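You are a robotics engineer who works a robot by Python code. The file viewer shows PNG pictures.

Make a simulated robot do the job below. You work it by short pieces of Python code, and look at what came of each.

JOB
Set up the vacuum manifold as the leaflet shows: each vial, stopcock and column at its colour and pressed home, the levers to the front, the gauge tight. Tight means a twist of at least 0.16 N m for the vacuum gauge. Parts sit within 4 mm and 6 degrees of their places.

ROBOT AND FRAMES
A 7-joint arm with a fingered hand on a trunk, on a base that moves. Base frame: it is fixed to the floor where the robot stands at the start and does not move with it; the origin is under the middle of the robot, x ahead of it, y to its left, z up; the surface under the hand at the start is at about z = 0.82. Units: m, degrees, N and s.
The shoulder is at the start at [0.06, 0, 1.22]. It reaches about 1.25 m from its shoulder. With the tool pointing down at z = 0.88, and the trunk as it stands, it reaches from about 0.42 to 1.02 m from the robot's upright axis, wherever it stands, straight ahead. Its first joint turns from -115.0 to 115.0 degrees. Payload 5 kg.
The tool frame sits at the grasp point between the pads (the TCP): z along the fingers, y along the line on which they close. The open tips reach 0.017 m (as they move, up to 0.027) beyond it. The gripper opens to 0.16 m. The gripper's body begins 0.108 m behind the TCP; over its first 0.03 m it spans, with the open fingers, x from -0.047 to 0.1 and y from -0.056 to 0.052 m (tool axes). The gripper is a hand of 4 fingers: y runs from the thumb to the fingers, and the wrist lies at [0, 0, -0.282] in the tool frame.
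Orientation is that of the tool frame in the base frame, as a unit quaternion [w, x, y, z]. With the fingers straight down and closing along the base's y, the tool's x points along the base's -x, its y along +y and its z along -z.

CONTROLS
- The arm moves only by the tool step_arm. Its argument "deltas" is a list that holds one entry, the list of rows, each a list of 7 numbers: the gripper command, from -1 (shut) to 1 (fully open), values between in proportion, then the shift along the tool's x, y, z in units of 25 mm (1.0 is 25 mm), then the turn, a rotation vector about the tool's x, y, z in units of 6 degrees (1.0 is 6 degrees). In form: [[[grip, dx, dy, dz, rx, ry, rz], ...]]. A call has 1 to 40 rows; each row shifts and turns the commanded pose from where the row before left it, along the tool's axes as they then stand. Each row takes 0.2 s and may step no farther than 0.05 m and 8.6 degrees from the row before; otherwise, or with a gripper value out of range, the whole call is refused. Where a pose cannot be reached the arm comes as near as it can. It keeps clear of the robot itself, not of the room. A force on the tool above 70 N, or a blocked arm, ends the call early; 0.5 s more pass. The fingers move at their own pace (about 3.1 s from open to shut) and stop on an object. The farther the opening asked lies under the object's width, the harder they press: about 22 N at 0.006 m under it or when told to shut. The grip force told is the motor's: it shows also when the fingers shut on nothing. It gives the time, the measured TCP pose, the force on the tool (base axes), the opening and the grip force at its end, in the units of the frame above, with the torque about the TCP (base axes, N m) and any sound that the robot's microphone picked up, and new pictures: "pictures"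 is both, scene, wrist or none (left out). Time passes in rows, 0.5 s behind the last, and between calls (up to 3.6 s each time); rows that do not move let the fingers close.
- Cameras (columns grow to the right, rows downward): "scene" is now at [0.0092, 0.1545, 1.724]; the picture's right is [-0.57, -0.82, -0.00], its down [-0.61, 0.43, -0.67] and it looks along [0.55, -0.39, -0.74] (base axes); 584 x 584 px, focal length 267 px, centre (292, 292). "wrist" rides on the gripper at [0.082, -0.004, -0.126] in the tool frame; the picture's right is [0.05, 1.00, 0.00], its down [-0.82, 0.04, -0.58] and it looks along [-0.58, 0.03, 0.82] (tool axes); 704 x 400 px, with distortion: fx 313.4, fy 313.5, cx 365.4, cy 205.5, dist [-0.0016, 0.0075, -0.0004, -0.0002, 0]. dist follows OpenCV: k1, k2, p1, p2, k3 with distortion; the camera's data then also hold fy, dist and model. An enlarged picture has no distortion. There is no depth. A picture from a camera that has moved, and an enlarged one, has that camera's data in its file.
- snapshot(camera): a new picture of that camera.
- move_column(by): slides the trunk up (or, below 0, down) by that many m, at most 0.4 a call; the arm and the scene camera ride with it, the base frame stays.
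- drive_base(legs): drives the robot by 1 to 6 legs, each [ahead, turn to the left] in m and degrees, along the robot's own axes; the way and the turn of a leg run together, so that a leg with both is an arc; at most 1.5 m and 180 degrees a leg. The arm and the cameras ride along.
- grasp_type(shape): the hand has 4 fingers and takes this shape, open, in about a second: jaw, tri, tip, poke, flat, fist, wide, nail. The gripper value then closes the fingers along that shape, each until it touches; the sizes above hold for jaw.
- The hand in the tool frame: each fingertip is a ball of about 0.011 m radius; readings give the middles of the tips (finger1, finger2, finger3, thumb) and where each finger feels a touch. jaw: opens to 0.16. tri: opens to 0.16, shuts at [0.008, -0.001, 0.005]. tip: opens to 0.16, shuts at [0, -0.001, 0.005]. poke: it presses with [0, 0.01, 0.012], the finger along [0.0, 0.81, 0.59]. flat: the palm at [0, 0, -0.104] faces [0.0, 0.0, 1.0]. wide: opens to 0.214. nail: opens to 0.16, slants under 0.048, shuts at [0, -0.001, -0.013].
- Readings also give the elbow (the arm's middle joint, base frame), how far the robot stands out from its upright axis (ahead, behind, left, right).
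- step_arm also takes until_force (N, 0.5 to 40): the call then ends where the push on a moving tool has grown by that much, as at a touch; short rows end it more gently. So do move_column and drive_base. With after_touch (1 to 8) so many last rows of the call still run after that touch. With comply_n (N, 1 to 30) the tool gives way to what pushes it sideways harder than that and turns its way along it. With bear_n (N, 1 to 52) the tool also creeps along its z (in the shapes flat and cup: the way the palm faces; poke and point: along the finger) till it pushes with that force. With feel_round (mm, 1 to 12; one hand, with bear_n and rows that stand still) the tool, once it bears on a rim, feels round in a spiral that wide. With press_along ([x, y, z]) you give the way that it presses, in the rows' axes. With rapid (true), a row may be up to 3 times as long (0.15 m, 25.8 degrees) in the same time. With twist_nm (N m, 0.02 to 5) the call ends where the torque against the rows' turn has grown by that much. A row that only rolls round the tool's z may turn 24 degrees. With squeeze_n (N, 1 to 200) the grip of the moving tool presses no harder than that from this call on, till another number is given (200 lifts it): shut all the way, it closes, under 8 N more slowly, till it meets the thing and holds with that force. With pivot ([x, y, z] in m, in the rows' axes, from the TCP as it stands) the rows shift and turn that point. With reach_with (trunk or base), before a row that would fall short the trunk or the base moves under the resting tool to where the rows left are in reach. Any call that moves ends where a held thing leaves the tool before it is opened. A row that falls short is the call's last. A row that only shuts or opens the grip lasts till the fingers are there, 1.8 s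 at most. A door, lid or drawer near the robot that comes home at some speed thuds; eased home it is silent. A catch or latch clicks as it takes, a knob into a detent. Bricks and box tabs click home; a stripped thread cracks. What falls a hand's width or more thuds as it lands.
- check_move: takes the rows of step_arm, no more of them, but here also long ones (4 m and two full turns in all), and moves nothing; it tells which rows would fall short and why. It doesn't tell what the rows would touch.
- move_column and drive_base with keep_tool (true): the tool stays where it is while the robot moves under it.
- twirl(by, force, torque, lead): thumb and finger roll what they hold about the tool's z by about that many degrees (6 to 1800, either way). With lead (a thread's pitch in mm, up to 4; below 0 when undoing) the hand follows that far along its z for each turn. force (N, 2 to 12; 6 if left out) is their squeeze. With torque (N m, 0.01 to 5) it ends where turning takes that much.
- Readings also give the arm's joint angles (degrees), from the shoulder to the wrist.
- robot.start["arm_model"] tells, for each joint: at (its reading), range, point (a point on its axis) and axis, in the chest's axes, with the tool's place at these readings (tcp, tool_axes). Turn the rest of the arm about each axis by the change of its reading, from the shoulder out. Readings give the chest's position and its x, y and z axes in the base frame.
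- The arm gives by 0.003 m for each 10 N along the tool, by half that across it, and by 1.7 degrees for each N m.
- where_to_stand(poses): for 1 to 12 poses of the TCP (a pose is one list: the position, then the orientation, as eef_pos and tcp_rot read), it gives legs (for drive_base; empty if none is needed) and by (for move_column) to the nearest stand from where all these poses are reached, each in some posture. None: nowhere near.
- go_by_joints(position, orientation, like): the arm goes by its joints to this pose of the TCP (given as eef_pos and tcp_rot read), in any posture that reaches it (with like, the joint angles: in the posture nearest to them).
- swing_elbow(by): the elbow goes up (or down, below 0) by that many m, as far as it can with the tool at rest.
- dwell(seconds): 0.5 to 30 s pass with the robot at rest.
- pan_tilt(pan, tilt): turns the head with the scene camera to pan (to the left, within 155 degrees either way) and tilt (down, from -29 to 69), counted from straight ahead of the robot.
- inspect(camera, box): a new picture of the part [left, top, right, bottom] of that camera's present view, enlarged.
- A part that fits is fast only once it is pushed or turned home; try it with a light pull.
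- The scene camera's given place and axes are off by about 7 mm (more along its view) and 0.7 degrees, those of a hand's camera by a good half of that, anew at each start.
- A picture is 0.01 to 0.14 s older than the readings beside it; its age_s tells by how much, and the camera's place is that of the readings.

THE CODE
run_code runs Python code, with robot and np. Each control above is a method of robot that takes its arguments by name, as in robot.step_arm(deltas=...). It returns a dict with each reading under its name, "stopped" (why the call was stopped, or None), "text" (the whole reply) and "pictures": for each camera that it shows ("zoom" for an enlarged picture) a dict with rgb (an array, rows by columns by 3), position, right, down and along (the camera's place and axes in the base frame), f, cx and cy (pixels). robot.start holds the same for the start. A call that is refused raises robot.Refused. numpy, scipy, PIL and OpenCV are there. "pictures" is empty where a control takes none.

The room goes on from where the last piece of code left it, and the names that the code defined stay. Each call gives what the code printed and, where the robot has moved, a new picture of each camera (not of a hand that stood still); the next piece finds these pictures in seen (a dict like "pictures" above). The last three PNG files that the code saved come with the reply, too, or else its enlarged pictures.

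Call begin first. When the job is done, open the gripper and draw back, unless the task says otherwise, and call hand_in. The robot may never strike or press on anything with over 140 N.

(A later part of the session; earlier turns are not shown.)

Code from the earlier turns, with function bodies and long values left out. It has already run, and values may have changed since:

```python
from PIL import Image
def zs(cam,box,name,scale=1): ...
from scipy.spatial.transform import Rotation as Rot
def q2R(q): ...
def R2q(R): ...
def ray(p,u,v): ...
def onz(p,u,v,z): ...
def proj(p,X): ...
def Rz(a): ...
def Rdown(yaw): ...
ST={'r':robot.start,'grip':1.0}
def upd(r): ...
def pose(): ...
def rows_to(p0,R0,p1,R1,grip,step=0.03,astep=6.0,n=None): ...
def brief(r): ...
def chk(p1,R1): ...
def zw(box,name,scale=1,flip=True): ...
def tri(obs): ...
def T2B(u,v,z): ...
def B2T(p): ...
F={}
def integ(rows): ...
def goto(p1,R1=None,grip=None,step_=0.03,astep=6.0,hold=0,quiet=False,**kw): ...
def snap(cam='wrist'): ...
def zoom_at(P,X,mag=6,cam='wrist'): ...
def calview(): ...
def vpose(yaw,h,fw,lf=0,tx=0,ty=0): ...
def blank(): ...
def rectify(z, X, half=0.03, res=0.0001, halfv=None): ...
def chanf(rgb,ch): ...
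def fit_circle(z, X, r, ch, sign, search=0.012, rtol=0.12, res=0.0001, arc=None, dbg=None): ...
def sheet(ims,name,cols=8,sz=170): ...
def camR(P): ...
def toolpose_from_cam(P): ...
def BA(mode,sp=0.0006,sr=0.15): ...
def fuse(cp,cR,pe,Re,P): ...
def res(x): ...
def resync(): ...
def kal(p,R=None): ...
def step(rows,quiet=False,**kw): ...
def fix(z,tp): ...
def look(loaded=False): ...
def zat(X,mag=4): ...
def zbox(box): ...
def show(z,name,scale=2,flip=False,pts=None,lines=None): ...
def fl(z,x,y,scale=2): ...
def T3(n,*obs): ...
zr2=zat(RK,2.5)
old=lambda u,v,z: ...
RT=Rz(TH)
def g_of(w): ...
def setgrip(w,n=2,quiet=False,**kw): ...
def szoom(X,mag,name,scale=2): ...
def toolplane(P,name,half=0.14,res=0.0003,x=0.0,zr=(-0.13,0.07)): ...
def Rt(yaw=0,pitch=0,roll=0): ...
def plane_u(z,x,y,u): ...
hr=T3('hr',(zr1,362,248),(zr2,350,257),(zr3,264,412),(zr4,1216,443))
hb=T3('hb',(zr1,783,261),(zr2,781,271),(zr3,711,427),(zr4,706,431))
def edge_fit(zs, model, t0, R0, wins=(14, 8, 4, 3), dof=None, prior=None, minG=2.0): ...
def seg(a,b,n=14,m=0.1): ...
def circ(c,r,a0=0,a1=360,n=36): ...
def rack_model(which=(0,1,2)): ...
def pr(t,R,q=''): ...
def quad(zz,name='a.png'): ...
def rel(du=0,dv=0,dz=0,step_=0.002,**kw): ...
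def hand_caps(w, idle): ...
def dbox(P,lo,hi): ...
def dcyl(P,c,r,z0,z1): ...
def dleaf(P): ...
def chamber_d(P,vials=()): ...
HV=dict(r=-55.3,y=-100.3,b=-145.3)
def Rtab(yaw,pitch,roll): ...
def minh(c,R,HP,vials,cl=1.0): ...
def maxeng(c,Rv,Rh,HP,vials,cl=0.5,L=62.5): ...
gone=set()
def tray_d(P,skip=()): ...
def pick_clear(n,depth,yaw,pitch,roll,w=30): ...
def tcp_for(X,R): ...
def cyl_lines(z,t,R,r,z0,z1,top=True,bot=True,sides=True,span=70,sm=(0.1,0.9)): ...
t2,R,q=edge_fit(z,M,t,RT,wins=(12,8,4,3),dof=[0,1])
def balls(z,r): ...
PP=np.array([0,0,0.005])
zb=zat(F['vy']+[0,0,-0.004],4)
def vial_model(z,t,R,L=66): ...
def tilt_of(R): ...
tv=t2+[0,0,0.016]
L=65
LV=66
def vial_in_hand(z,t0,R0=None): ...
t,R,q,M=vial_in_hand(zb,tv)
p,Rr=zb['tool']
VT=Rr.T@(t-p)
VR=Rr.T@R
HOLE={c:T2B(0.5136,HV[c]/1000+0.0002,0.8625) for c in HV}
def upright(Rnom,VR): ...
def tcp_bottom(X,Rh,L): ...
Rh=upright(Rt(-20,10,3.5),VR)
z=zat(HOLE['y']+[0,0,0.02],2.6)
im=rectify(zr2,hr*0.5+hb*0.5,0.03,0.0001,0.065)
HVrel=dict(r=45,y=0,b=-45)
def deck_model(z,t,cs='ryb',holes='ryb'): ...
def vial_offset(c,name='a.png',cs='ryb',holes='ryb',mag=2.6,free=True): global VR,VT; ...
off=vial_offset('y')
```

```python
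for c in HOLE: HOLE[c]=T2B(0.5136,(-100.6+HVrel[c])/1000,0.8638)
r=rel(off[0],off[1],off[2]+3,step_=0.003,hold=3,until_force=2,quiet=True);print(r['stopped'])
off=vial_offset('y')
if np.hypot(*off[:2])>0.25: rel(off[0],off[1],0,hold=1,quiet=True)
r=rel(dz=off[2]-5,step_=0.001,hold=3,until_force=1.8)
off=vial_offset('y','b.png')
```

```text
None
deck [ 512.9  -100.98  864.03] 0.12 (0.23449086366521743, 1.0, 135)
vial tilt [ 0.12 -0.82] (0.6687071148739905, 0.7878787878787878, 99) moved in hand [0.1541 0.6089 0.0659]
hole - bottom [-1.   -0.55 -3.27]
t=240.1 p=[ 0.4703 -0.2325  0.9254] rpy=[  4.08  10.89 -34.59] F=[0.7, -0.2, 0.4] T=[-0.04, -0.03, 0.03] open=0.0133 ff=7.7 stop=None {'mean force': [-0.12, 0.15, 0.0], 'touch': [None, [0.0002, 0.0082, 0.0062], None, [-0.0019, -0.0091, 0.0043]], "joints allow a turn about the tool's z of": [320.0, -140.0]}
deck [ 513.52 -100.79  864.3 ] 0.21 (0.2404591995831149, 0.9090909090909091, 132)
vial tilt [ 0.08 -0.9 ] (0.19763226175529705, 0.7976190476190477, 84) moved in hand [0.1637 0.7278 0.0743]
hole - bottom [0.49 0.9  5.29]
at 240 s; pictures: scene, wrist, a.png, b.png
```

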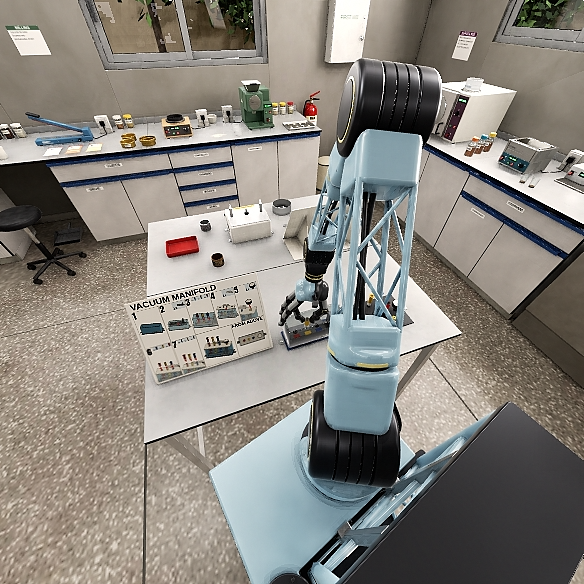

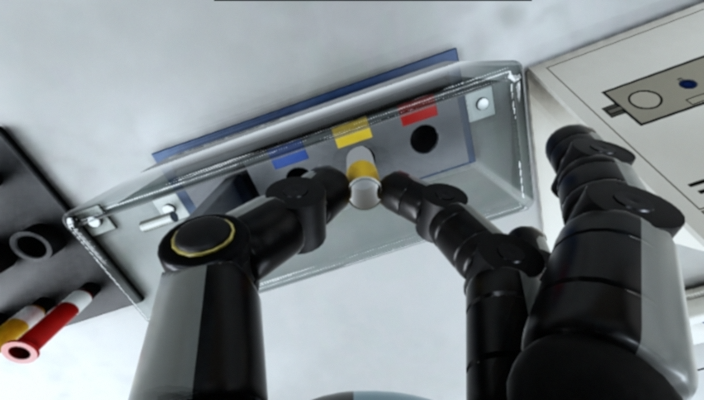

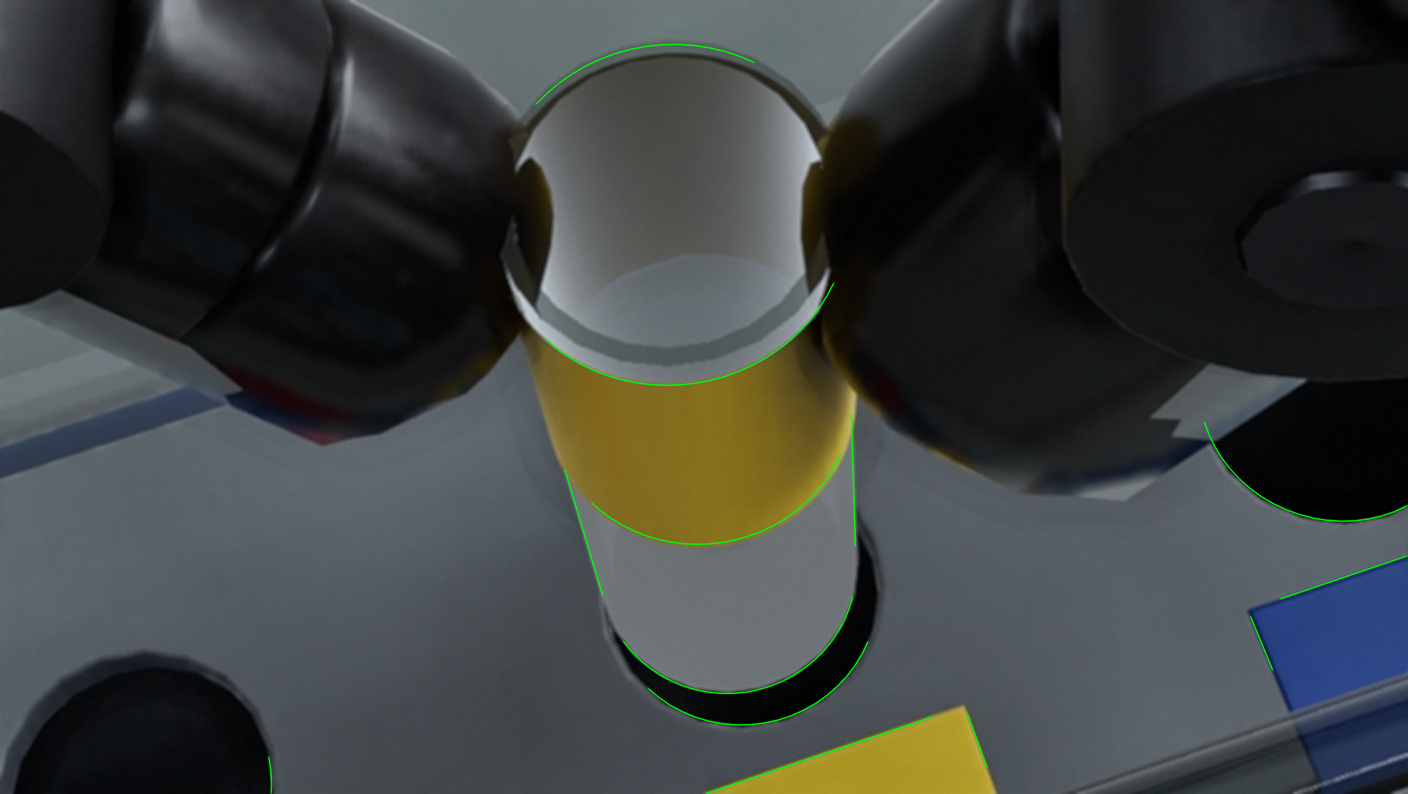

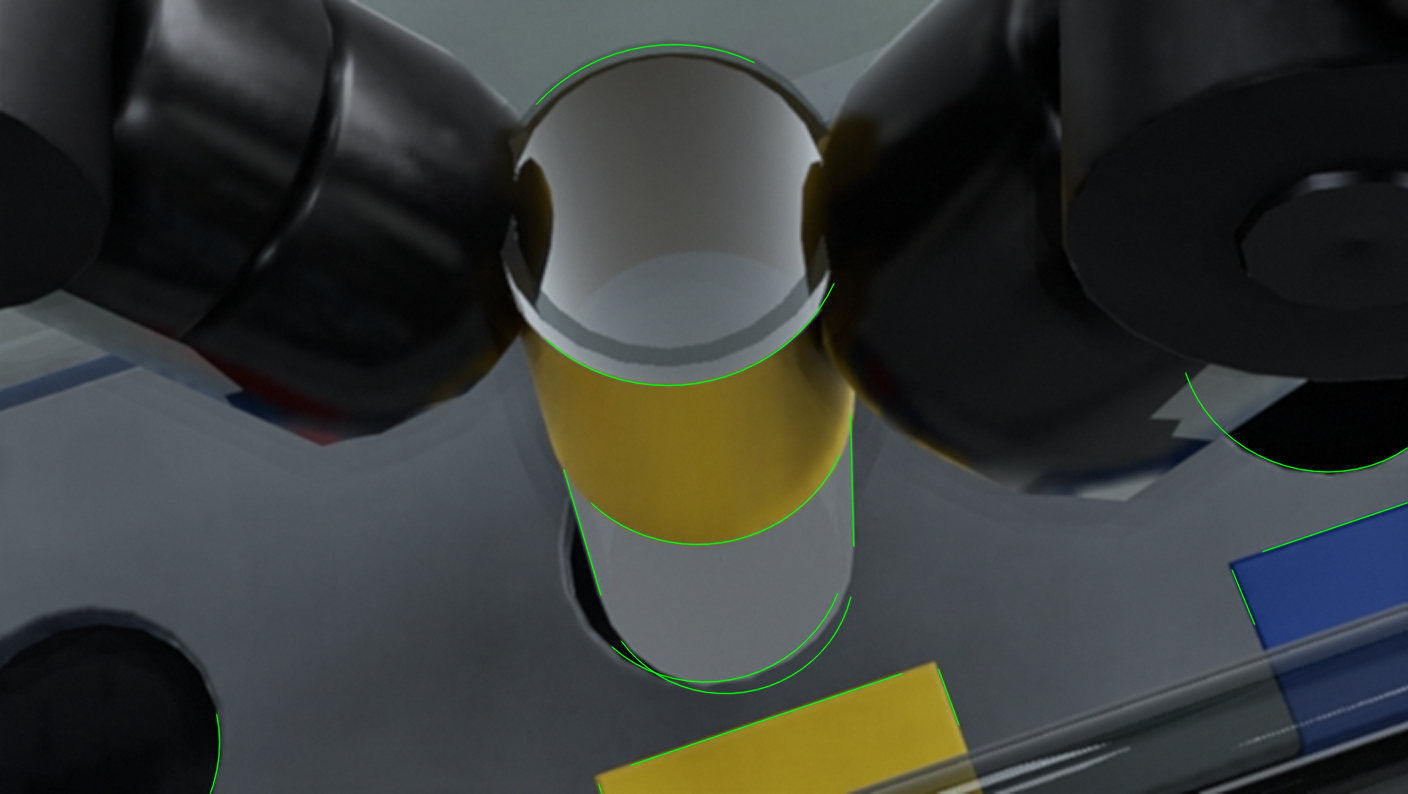

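```python
r=rel(0.3,0.5,-13,step_=0.001,hold=3,until_force=1.8)
print(r['fingertips'])
look();z=zbox([100,30,640,337]);show(z,'a.png',1,True)
```

```text
t=243.7 p=[ 0.4706 -0.2301  0.9119] rpy=[  4.03  11.   -34.7 ] F=[0.2, -0.5, 0.2] T=[-0.03, -0.04, 0.01] open=0.0133 ff=8.3 stop=None {'mean force': [0.29, -0.42, -0.46], 'touch': [None, [0.001, 0.0082, 0.0056], None, [-0.0007, -0.0083, 0.0037]], "joints allow a turn about the tool's z of": [320.0, -140.0]}
[[0.0298, 0.0948, 0.0041], [-0.0005, 0.0159, 0.0062], [-0.0305, 0.0946, 0.0043], [-0.0004, -0.0208, 0.0034]]
at 244 s; pictures: scene, wrist, a.png
```

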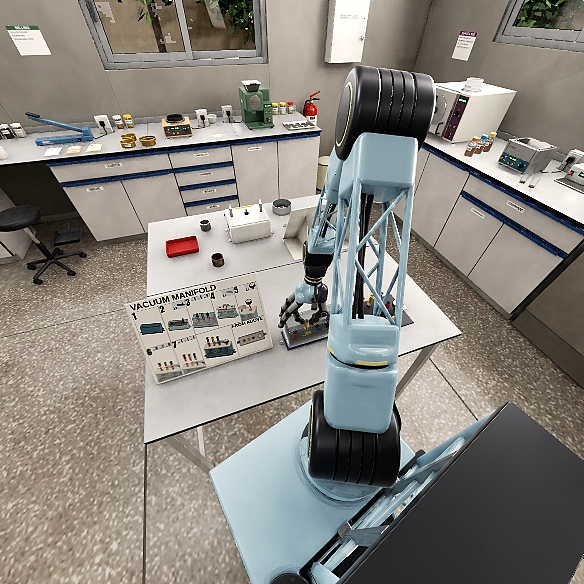

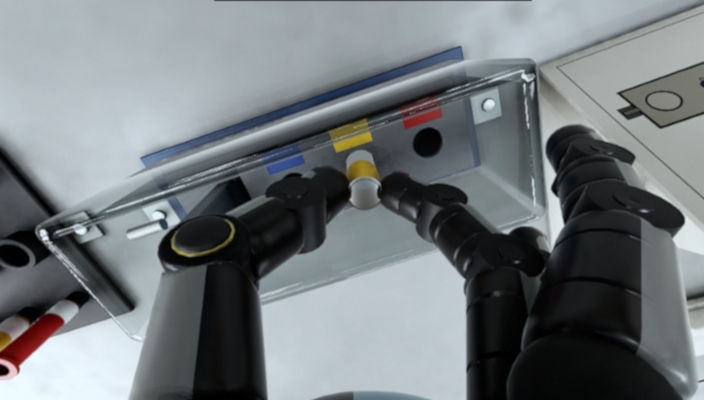

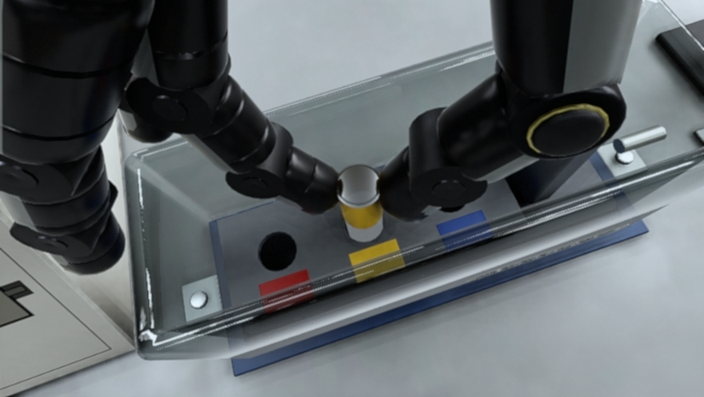

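```python
r=rel(0,0,-9,step_=0.001,hold=3,until_force=1.8)
if r['stopped']: rel(dz=1.0,quiet=True)
r=step([[-1,0,0,0,0,0,0]]*4,squeeze_n=2,quiet=True)
r=step([[g_of(0.022),0,0,0,0,0,0]]*5);print(r['fingertips'])
look();z=zbox([200,60,540,253]);show(z,'a.png',1,True)
r=rel(dz=35,step_=0.005,hold=2)
look();z=zbox([200,60,540,253]);show(z,'b.png',1,True)
```

```text
t=246.3 p=[ 0.4715 -0.2299  0.9032] rpy=[  4.19  10.92 -34.58] F=[-0.5, 1.2, 1.3] T=[0.04, -0.04, 0.03] open=0.0133 ff=7.9 stop=stopped in row 11: the force on the tool changed by as much as was asked; the commanded pose now lies on the row's line, as far along as the tool got {'mean force': [-0.03, -0.68, 1.16], 'touch': [[0.027, 0.0826, -0.011], [0.0011, 0.0082, 0.0061], None, [-0.0013, -0.0097, 0.0033]], "joints allow a turn about the tool's z of": [320.0, -140.0], 'stopped in row 11': "the force on the tool changed by as much as was asked; the commanded pose now lies on the row's line, as far along as the tool got"}
t=250.0 p=[ 0.4705 -0.2317  0.9043] rpy=[  4.08  10.89 -34.59] F=[-1.8, -0.6, 0.2] T=[-0.01, -0.06, 0.08] open=0.0209 ff=0.0 stop=None {'mean force': [-1.36, -0.41, 0.07], 'touch': [None, [-0.0098, 0.0478, -0.0198], None, None], "joints allow a turn about the tool's z of": [320.0, -140.0]}
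[[0.0298, 0.1121, -0.0056], [-0.0001, 0.0208, 0.006], [-0.0296, 0.1122, -0.0055], [0.0, -0.0229, 0.0037]]
t=251.9 p=[ 0.472  -0.2305  0.9397] rpy=[  4.15  11.03 -34.57] F=[0.3, -0.2, 1.0] T=[-0.02, -0.01, -0.01] open=0.0219 ff=0.0 stop=None {'mean force': [0.04, 0.37, 0.62], "joints allow a turn about the tool's z of": [320.0, -140.0]}
at 252 s; pictures: scene, wrist, a.png, b.png
```

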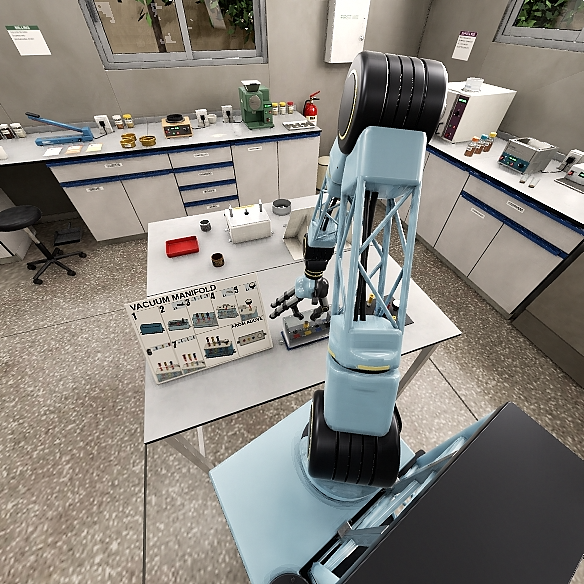

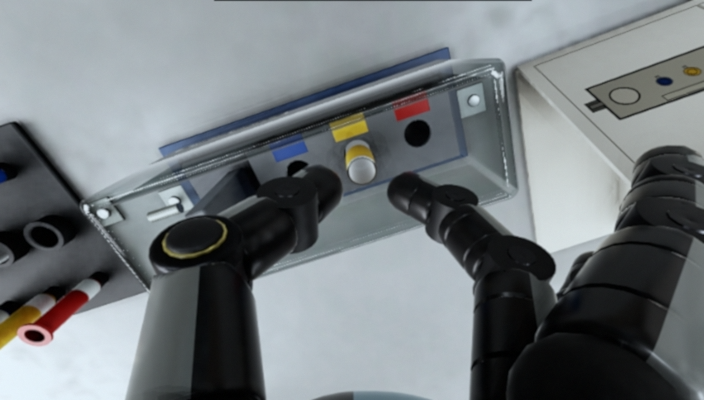

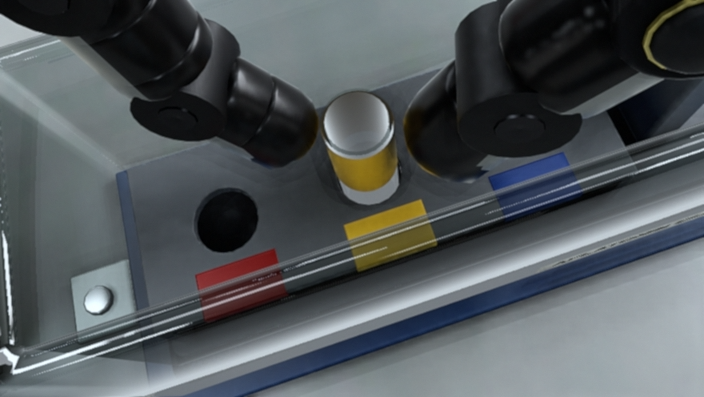

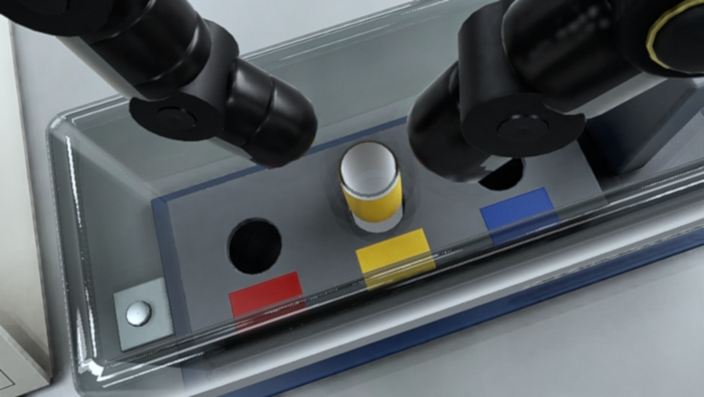

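```python
gone.add('vy')
def pick_vial(n,pitch,roll=3.5,depth=0.0045):
    global VT,VR
    Rp=Rt(45,pitch,roll)
    if ST['cp'][2]<1.0: rel(dz=(1.0-ST['cp'][2])*1000,step_=0.02,quiet=True)
    goto(F[n]*[1,1,0]+[0,0,1.0],Rp,grip=g_of(0.03),quiet=True)
    goto(tcp_for(F[n]+[0,0,0.025],Rp),Rp,hold=3,quiet=True,step_=0.02)
    look();z=zat(F[n]+[0,0,-0.02],4)
    t,R,q=edge_fit(z,cyl_lines(z,F[n],RT,9.15,-29.8,-2),F[n],RT,wins=(18,8,4,3),dof=[0,1]);pr(t,R,q)
    assert np.linalg.norm(t-F[n])<0.003 and q[1]>0.5
    goto(tcp_for(t+[0,0,-depth],Rp),Rp,step_=0.006,hold=3,quiet=True)
    look();z=zat(t+[0,0,-0.02],4)
    t2,R,q=edge_fit(z,cyl_lines(z,t,RT,9.15,-29.8,-2,span=55,sm=(0.05,0.5)),t,RT,wins=(12,8,4,3),dof=[0,1]);pr(t2,R,q)
    p,Rr=z['tool'];err=t2+[0,0,-depth]-p-Rr@PP;print('err',B2T(err)*1000)
    assert np.linalg.norm(err)<0.003
    if np.linalg.norm(err[:2])>0.0005: goto(ST['cp']+err*[1,1,0],hold=1,quiet=True)
    r=setgrip(0.0,n=6,squeeze_n=8,quiet=True);brief(r)
    r=rel(dz=16,step_=0.003,hold=3,quiet=True)
    look();zb=zat(t2+[0,0,-0.004],4)
    t,R,q,M=vial_in_hand(zb,t2+[0,0,0.016]);print('in hand',(B2T(t)*1000).round(2),tilt_of(R),q)
    p,Rr=zb['tool'];VT=Rr.T@(t-p);VR=Rr.T@R
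    show(zb,'a.png',2,True,lines=[t+L@R.T for L in M])
pick_vial('vb',10)
```

```text
[ 504.  -411.6  891.9] [0. 0. 0.] (0.2935748143699045, 0.9117647058823529, 68)
[ 504.2 -412.1  891.9] [0. 0. 0.] (0.2404642798958665, 1.0, 76)
err [-0.165  -0.6636  0.3701]
t=262.4 p=[ 0.3817 -0.5271  0.8922] rpy=[ 3.85  9.9  30.  ] F=[-0.4, -0.4, 0.0] T=[-0.05, 0.01, 0.03] open=0.0143 ff=7.8 stop=None {'mean force': [0.28, 0.09, -0.09], 'touch': [None, [0.0019, 0.0095, 0.0045], None, [-0.0009, -0.0074, 0.0044]], "joints allow a turn about the tool's z of": [360.0, -50.0]}
in hand [ 503.26 -410.6   907.93] [-1.22  0.9 ] (0.5248358292895043, 0.84, 100)
at 264 s; pictures: scene, wrist, a.png
```

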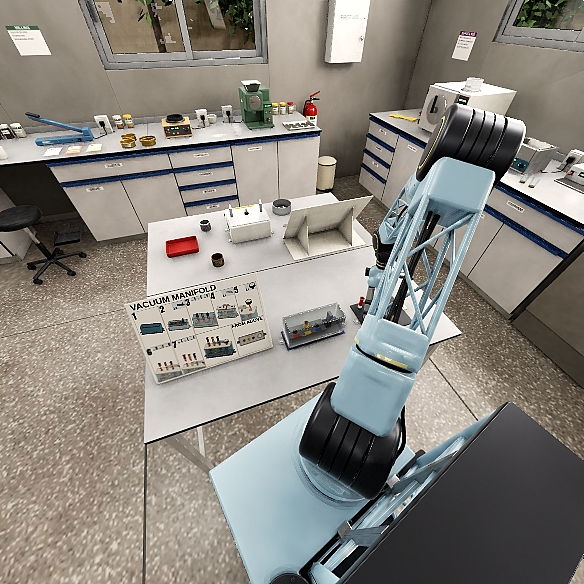

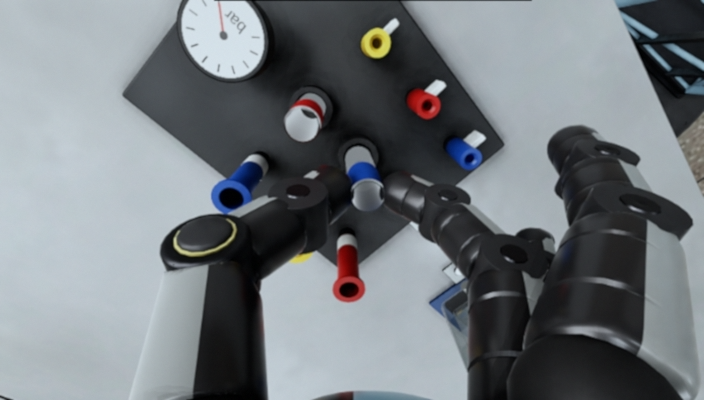

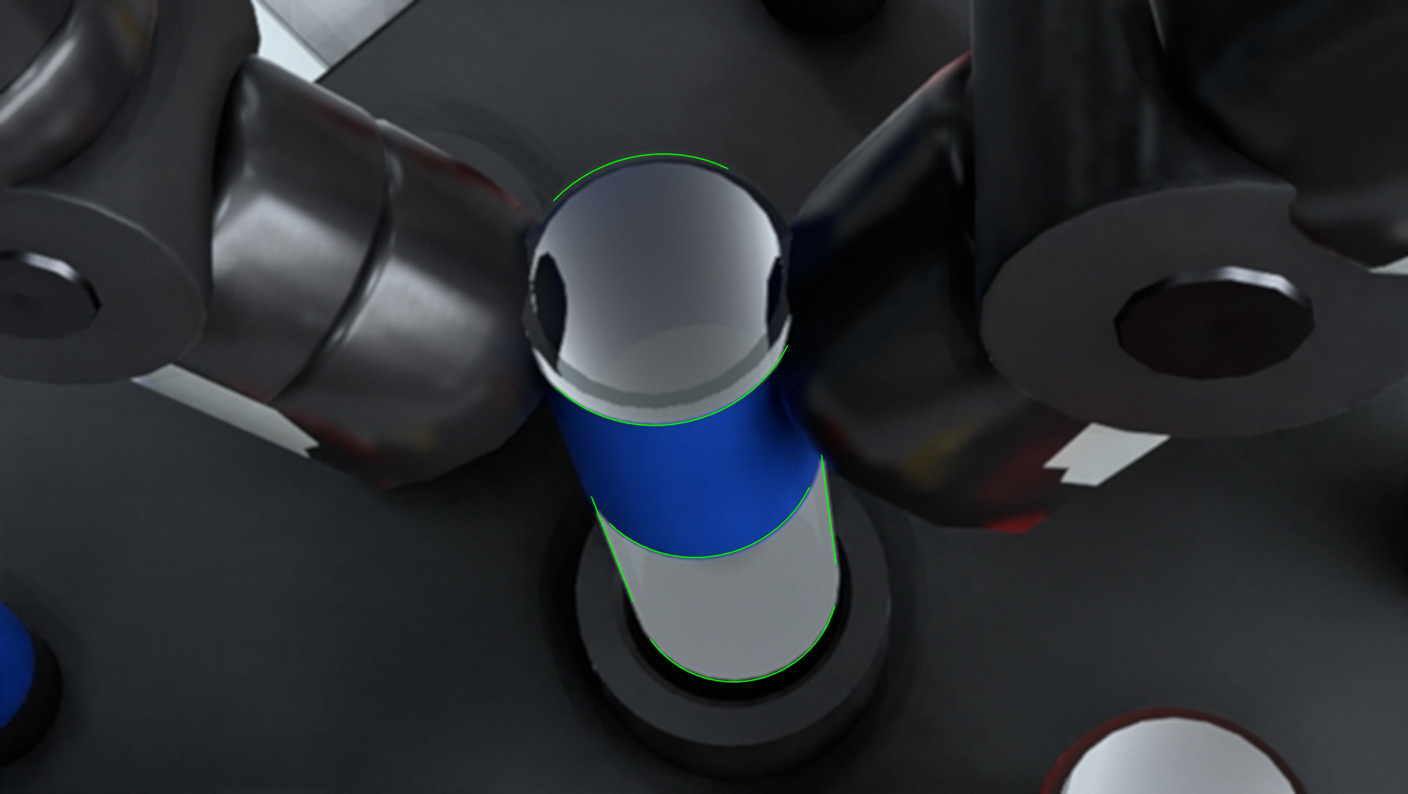

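```python
gone.add('vb')
Rh=upright(Rt(-20,10,3.5),VR)
rel(dz=105,step_=0.015,quiet=True)
goto(tcp_bottom(HOLE['b']+[0,0,0.09],Rh,LV),Rh,step_=0.02,quiet=True)
r=goto(tcp_bottom(HOLE['b']+[0,0,0.012],Rh,LV),Rh,step_=0.01,hold=3,until_force=3)
off=vial_offset('b',cs='ryb',holes='b',mag=2.2)
r=rel(off[0],off[1],off[2]+3,step_=0.003,hold=3,until_force=2,quiet=True);print(r['stopped'])
off=vial_offset('b',cs='ryb',holes='b',mag=2.2)
```

```text
t=273.2 p=[ 0.4574 -0.273   0.9398] rpy=[  5.48   9.88 -34.5 ] F=[-0.7, 0.9, -1.2] T=[0.05, -0.01, 0.02] open=0.0141 ff=8.1 stop=None {'mean force': [0.02, -0.23, -0.3], 'touch': [None, [0.0005, 0.0087, 0.0056], None, [-0.0018, -0.0082, 0.0054]], "joints allow a turn about the tool's z of": [320.0, -140.0]}
deck [ 513.42 -100.85  864.37] 0.0 (0.015401981118549943, 1.0, 98)
vial tilt [-0.5  -0.85] (0.6949251223973212, 0.7448979591836735, 98) moved in hand [-0.0247  0.5842  0.0409]
hole - bottom [ -0.04  -0.97 -10.76]
None
deck [ 514.04 -100.67  864.48] 0.88 (0.34247845817221234, 0.7804878048780488, 82)
vial tilt [-0.48 -0.84] (0.6995402540935127, 0.7448979591836735, 98) moved in hand [-0.0199  0.5931  0.0425]
hole - bottom [ 1.26  0.16 -2.74]
at 275 s; pictures: scene, wrist, a.png
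```

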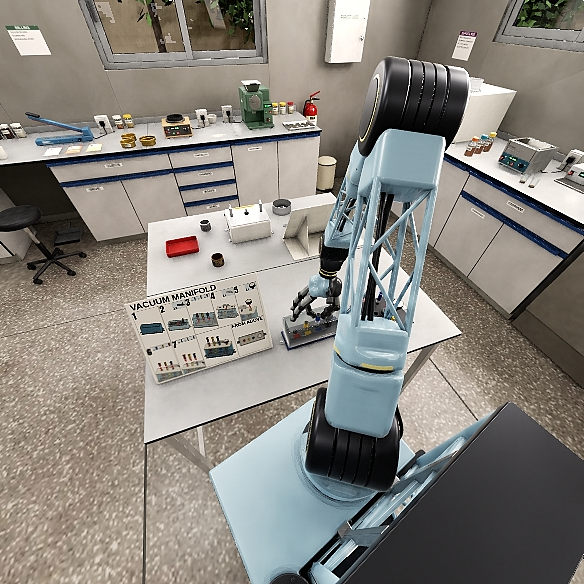

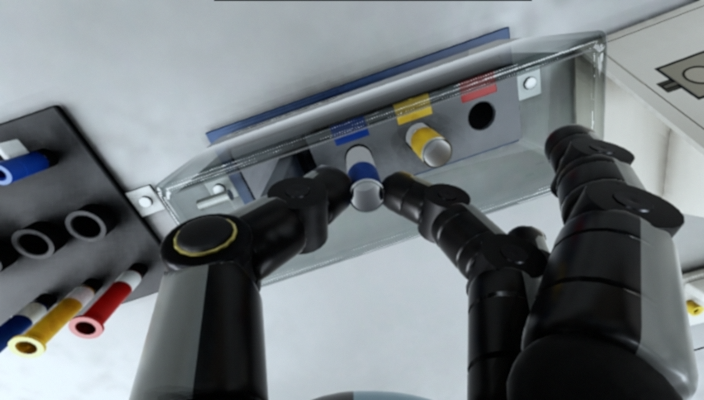

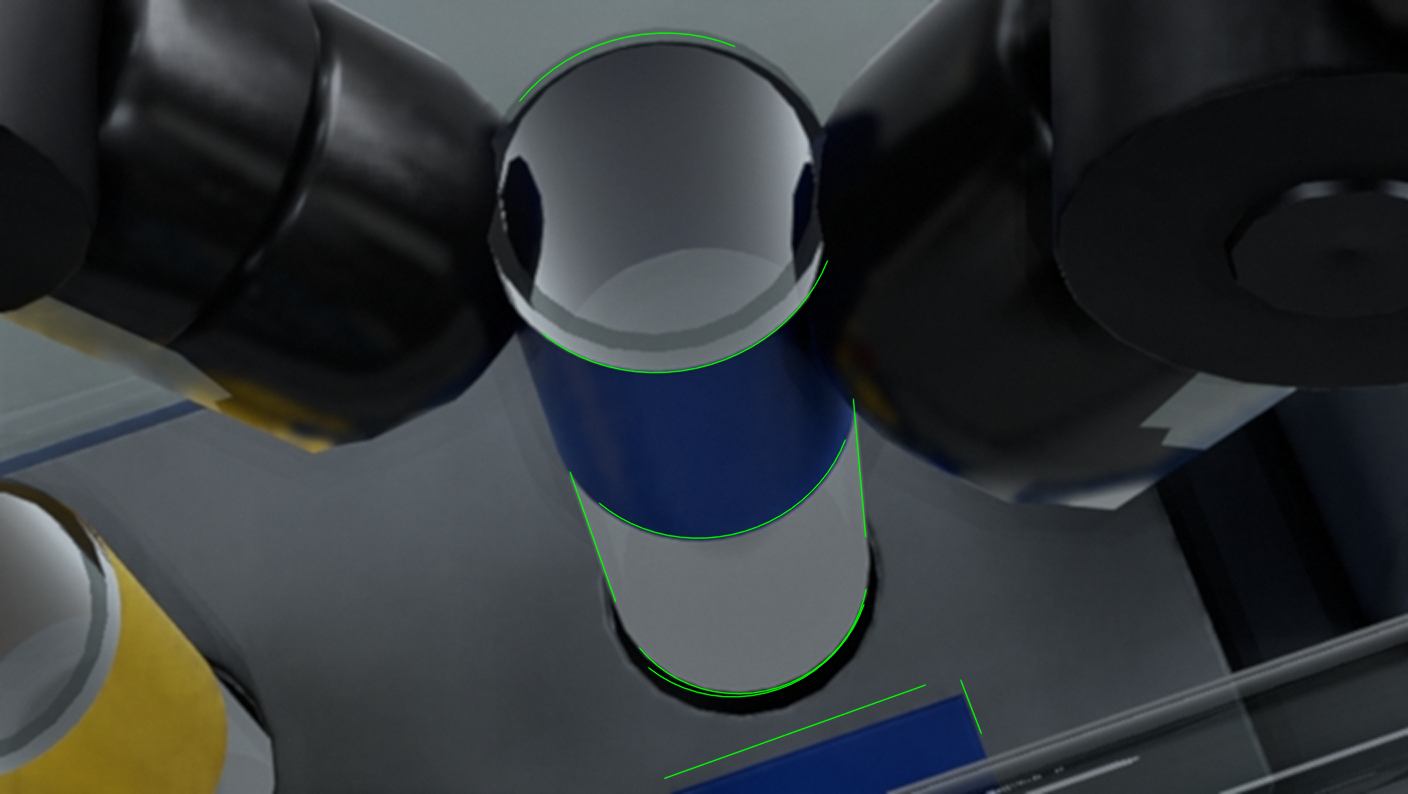

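```python
r=rel(0,0,-8,step_=0.001,hold=3,until_force=1.8)
if not r['stopped']:
    r=rel(0,0,-15,step_=0.001,hold=3,until_force=1.8)
look();z=zbox([200,60,640,310]);show(z,'a.png',2,True)
```

```text
t=277.0 p=[ 0.4577 -0.2751  0.9247] rpy=[  5.37   9.85 -34.51] F=[-0.5, -0.1, 0.0] T=[-0.01, -0.01, 0.01] open=0.0141 ff=7.9 stop=None {'mean force': [0.11, 0.04, 0.01], 'touch': [None, [0.0017, 0.0091, 0.0044], None, [-0.0011, -0.0078, 0.0044]], "joints allow a turn about the tool's z of": [320.0, -140.0]}
t=280.8 p=[ 0.4569 -0.2756  0.9091] rpy=[  5.3    9.7  -34.53] F=[0.3, 1.6, 1.5] T=[-0.04, 0.05, 0.02] open=0.0141 ff=7.9 stop=None {'mean force': [-0.18, 0.21, 0.53], 'touch': [None, [0.0014, 0.0092, 0.005], None, [-0.0017, -0.0079, 0.0043]], "joints allow a turn about the tool's z of": [320.0, -140.0]}
at 281 s; pictures: scene, wrist, a.png
```

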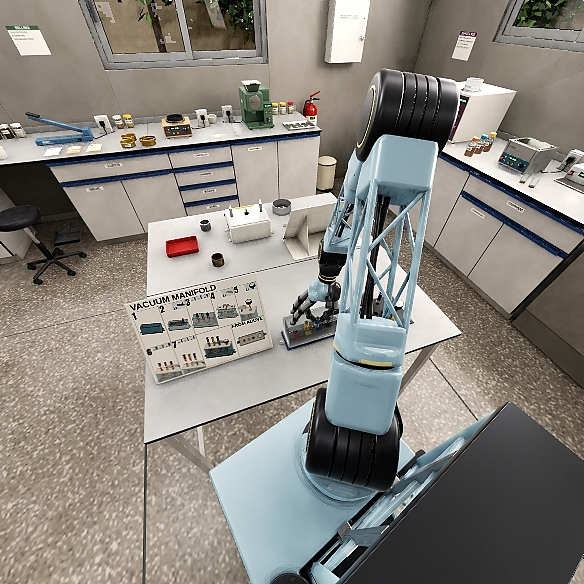

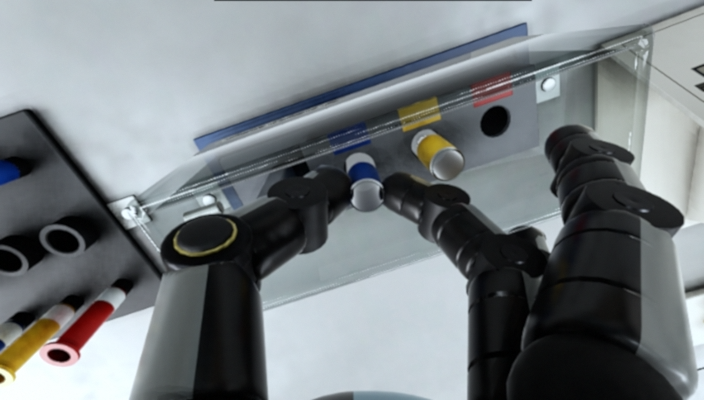

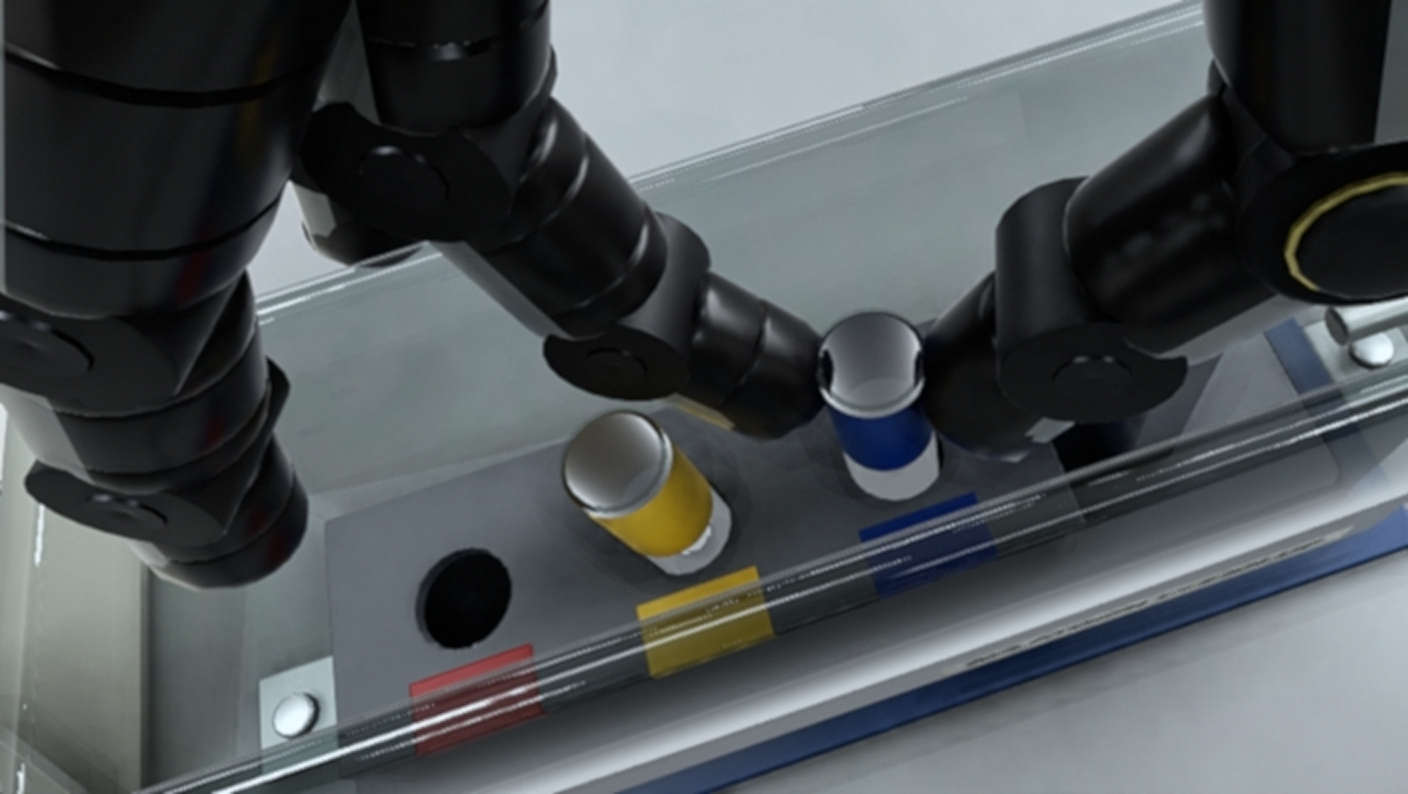

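```python
r=step([[-1,0,0,0,0,0,0]]*4,squeeze_n=2,quiet=True)
r=step([[g_of(0.022),0,0,0,0,0,0]]*4);print(r['fingertips'])
r=rel(dz=35,step_=0.005,hold=2)
look();z=zbox([200,60,540,253]);show(z,'b.png',1,True)
pick_vial('vr',0,4.0,0.004)
```

```text
t=284.2 p=[ 0.4581 -0.2737  0.9111] rpy=[  5.01   9.84 -34.4 ] F=[0.5, 0.3, 2.1] T=[-0.21, 0.08, 0.05] open=0.0232 ff=0.0 stop=None {'mean force': [0.42, 0.24, 1.6], 'touch': [[0.0368, 0.1183, 0.0037], None, None, [-0.0052, -0.047, -0.0141]], "joints allow a turn about the tool's z of": [320.0, -140.0]}
[[0.0304, 0.1076, -0.0023], [-0.0005, 0.0211, 0.0056], [-0.03, 0.1105, -0.0042], [0.0001, -0.0242, 0.0037]]
t=286.2 p=[ 0.4571 -0.275   0.9442] rpy=[  5.38   9.84 -34.4 ] F=[0.6, -0.2, 0.3] T=[0.0, 0.04, -0.03] open=0.0224 ff=0.0 stop=None {'mean force': [0.24, -0.36, 0.14], "joints allow a turn about the tool's z of": [320.0, -140.0]}
[ 504.7 -456.7  891.6] [0. 0. 0.] (0.3621750416948425, 0.9444444444444444, 72)
[ 504.  -456.8  891.6] [0. 0. 0.] (0.5154157894919811, 0.8026315789473685, 76)
err [-0.3203  0.1975  0.1453]
t=296.3 p=[ 0.3695 -0.571   0.8923] rpy=[ 4.01  0.36 29.81] F=[0.1, -0.7, -0.1] T=[0.01, 0.03, -0.01] open=0.014 ff=7.7 stop=None {'mean force': [-0.14, 0.22, -0.23], 'touch': [None, [0.0006, 0.0088, 0.0044], None, [-0.001, -0.009, 0.0048]], "joints allow a turn about the tool's z of": [360.0, -40.0]}
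in hand [ 504.61 -455.51  907.6 ] [-1.01  0.61] (1.0517798369677571, 0.43, 100)
at 298 s; pictures: scene, wrist, b.png, a.png
```

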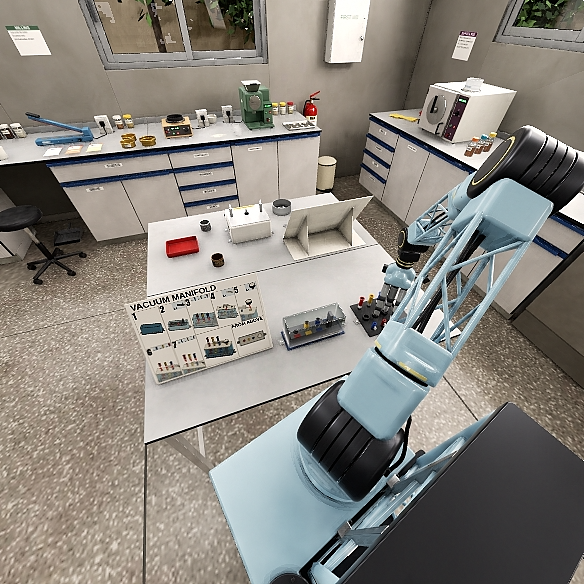

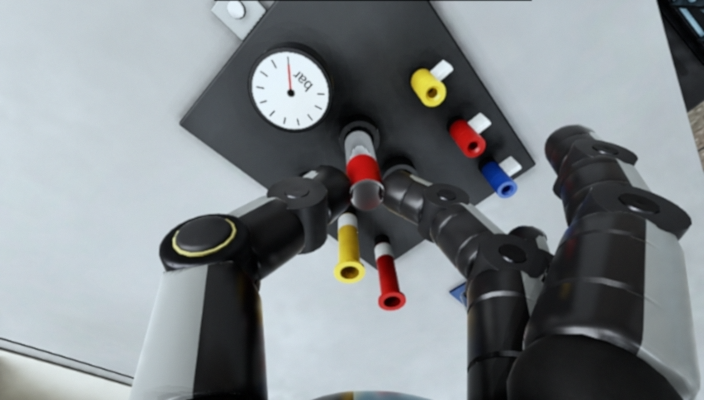

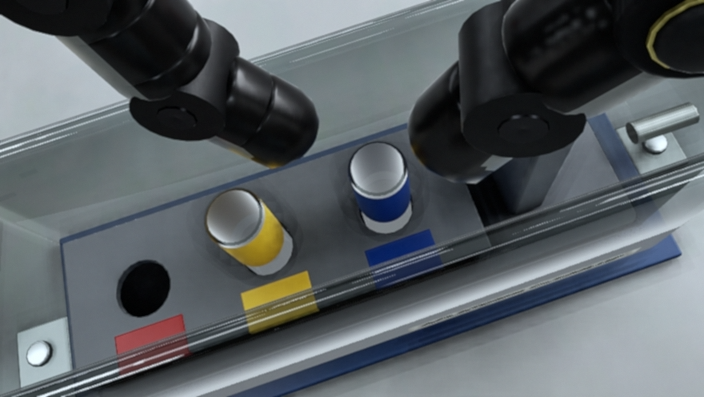

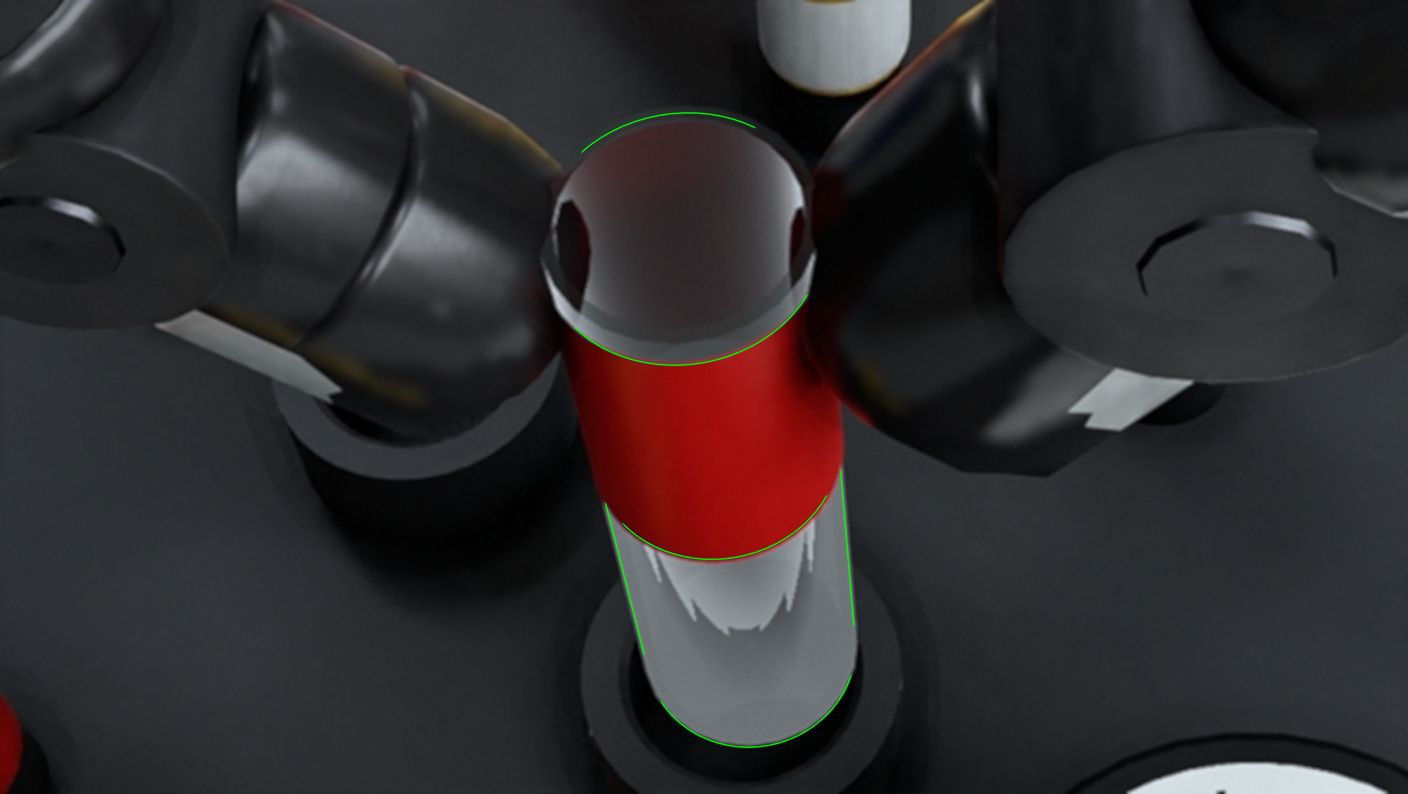

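```python
gone.add('vr')
Rh=upright(Rt(42,0,4),VR)
rel(dz=105,step_=0.015,quiet=True)
goto(tcp_bottom(HOLE['r']+[0,0,0.09],Rh,LV),Rh,step_=0.02,quiet=True)
r=goto(tcp_bottom(HOLE['r']+[0,0,0.012],Rh,LV),Rh,step_=0.01,hold=3,until_force=3)
off=vial_offset('r',cs='ry',holes='r',mag=2.6,free=False)
```

```text
t=308.5 p=[ 0.482  -0.187   0.9438] rpy=[ 5.08  0.54 27.12] F=[0.2, -0.2, -1.4] T=[-0.02, -0.01, 0.01] open=0.014 ff=7.8 stop=None {'mean force': [0.0, -0.22, 0.06], 'touch': [None, [0.0009, 0.0086, 0.0045], None, [-0.0003, -0.0095, 0.0053]], "joints allow a turn about the tool's z of": [360.0, -90.0]}
deck [ 512.71 -103.51  863.8 ] 0.0 (0.24807198924855375, 1.0, 72)
vial tilt [ 0.2  -0.08] (0.7203217663259653, 0.5959595959595959, 99) moved in hand [-0.1663  0.1606  0.0123]
hole - bottom [ -1.03  -2.78 -12.37]
at 309 s; pictures: scene, wrist, a.png
```

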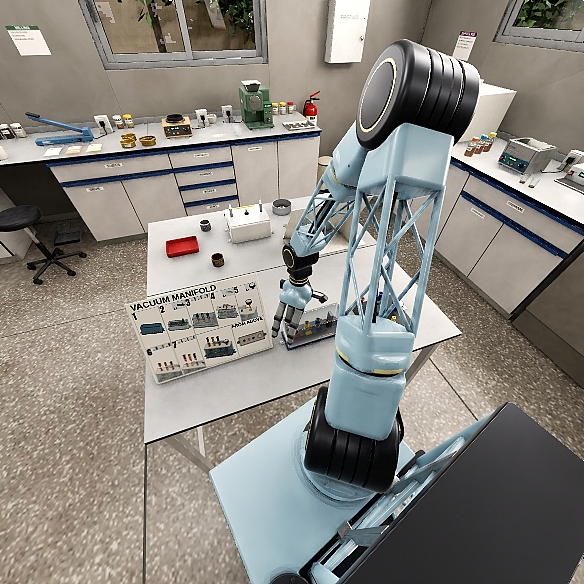

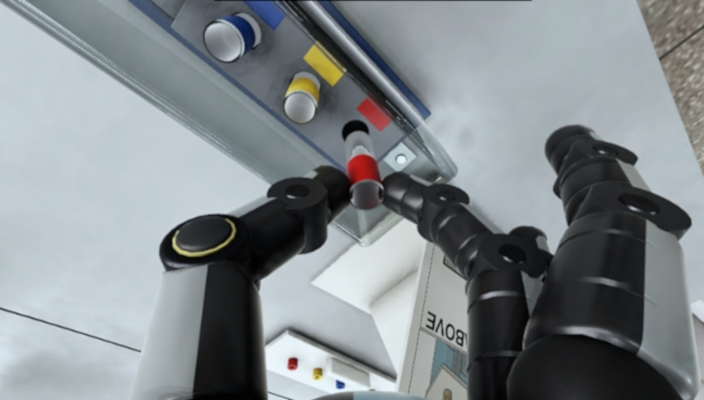

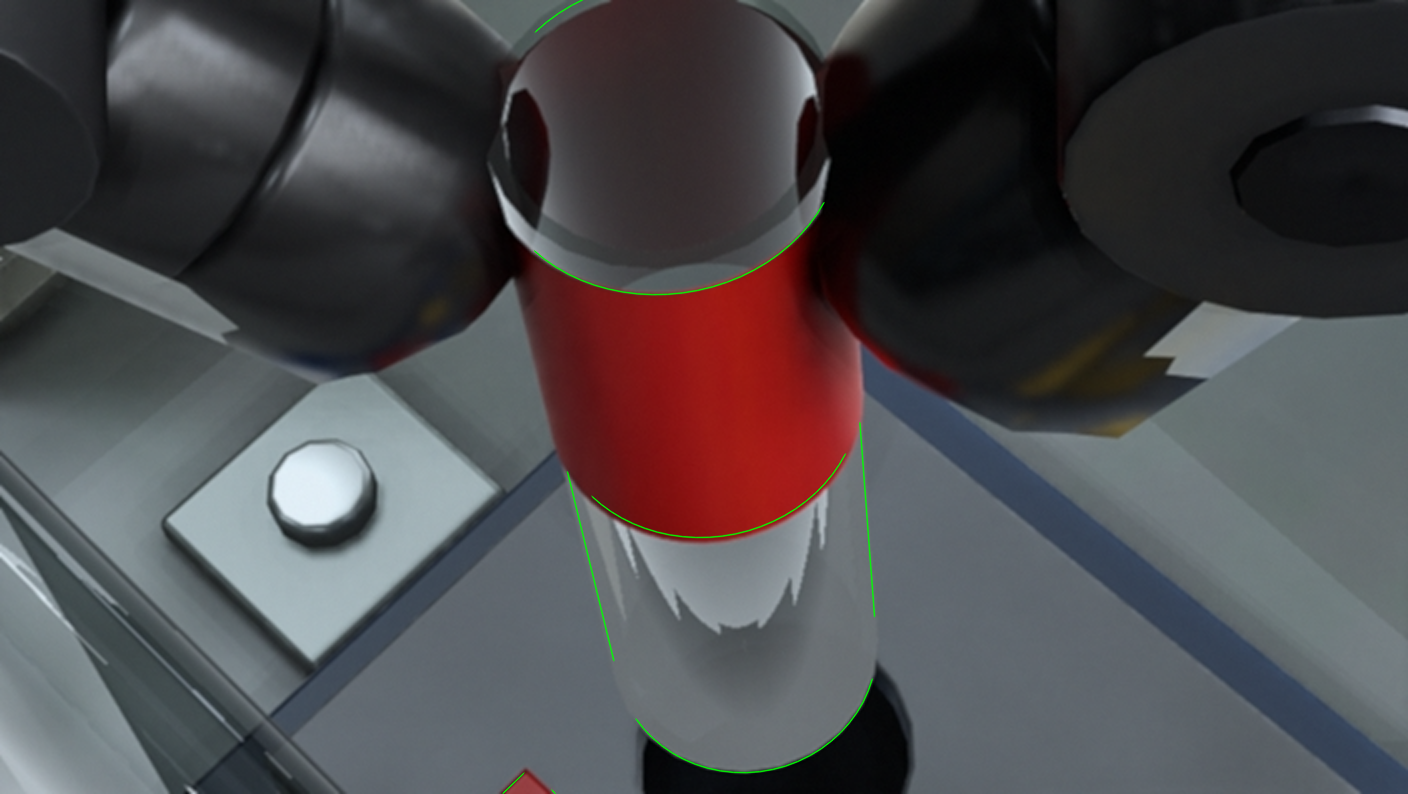

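```python
for c in HOLE: HOLE[c]=T2B(0.5128,(-103.4+HVrel[c])/1000,0.864)
r=rel(off[0],off[1],off[2]+4,step_=0.003,hold=3,until_force=2,quiet=True);print(r['stopped'])
off=vial_offset('r',cs='ry',holes='',mag=2.6,free=True)
z=zat(HOLE['r'],6);show(z,'b.png',2,True)
```

```text
None
deck [ 512.28 -103.09  864.37] 0.16 (0.015410400710150162, 1.0, 52)
vial tilt [ 0.56 -0.45] (0.7582402833767681, 0.5612244897959183, 98) moved in hand [-0.1258  0.5564  0.0435]
hole - bottom [ 0.18  0.34 -3.42]
at 310 s; pictures: scene, wrist, a.png, b.png
```

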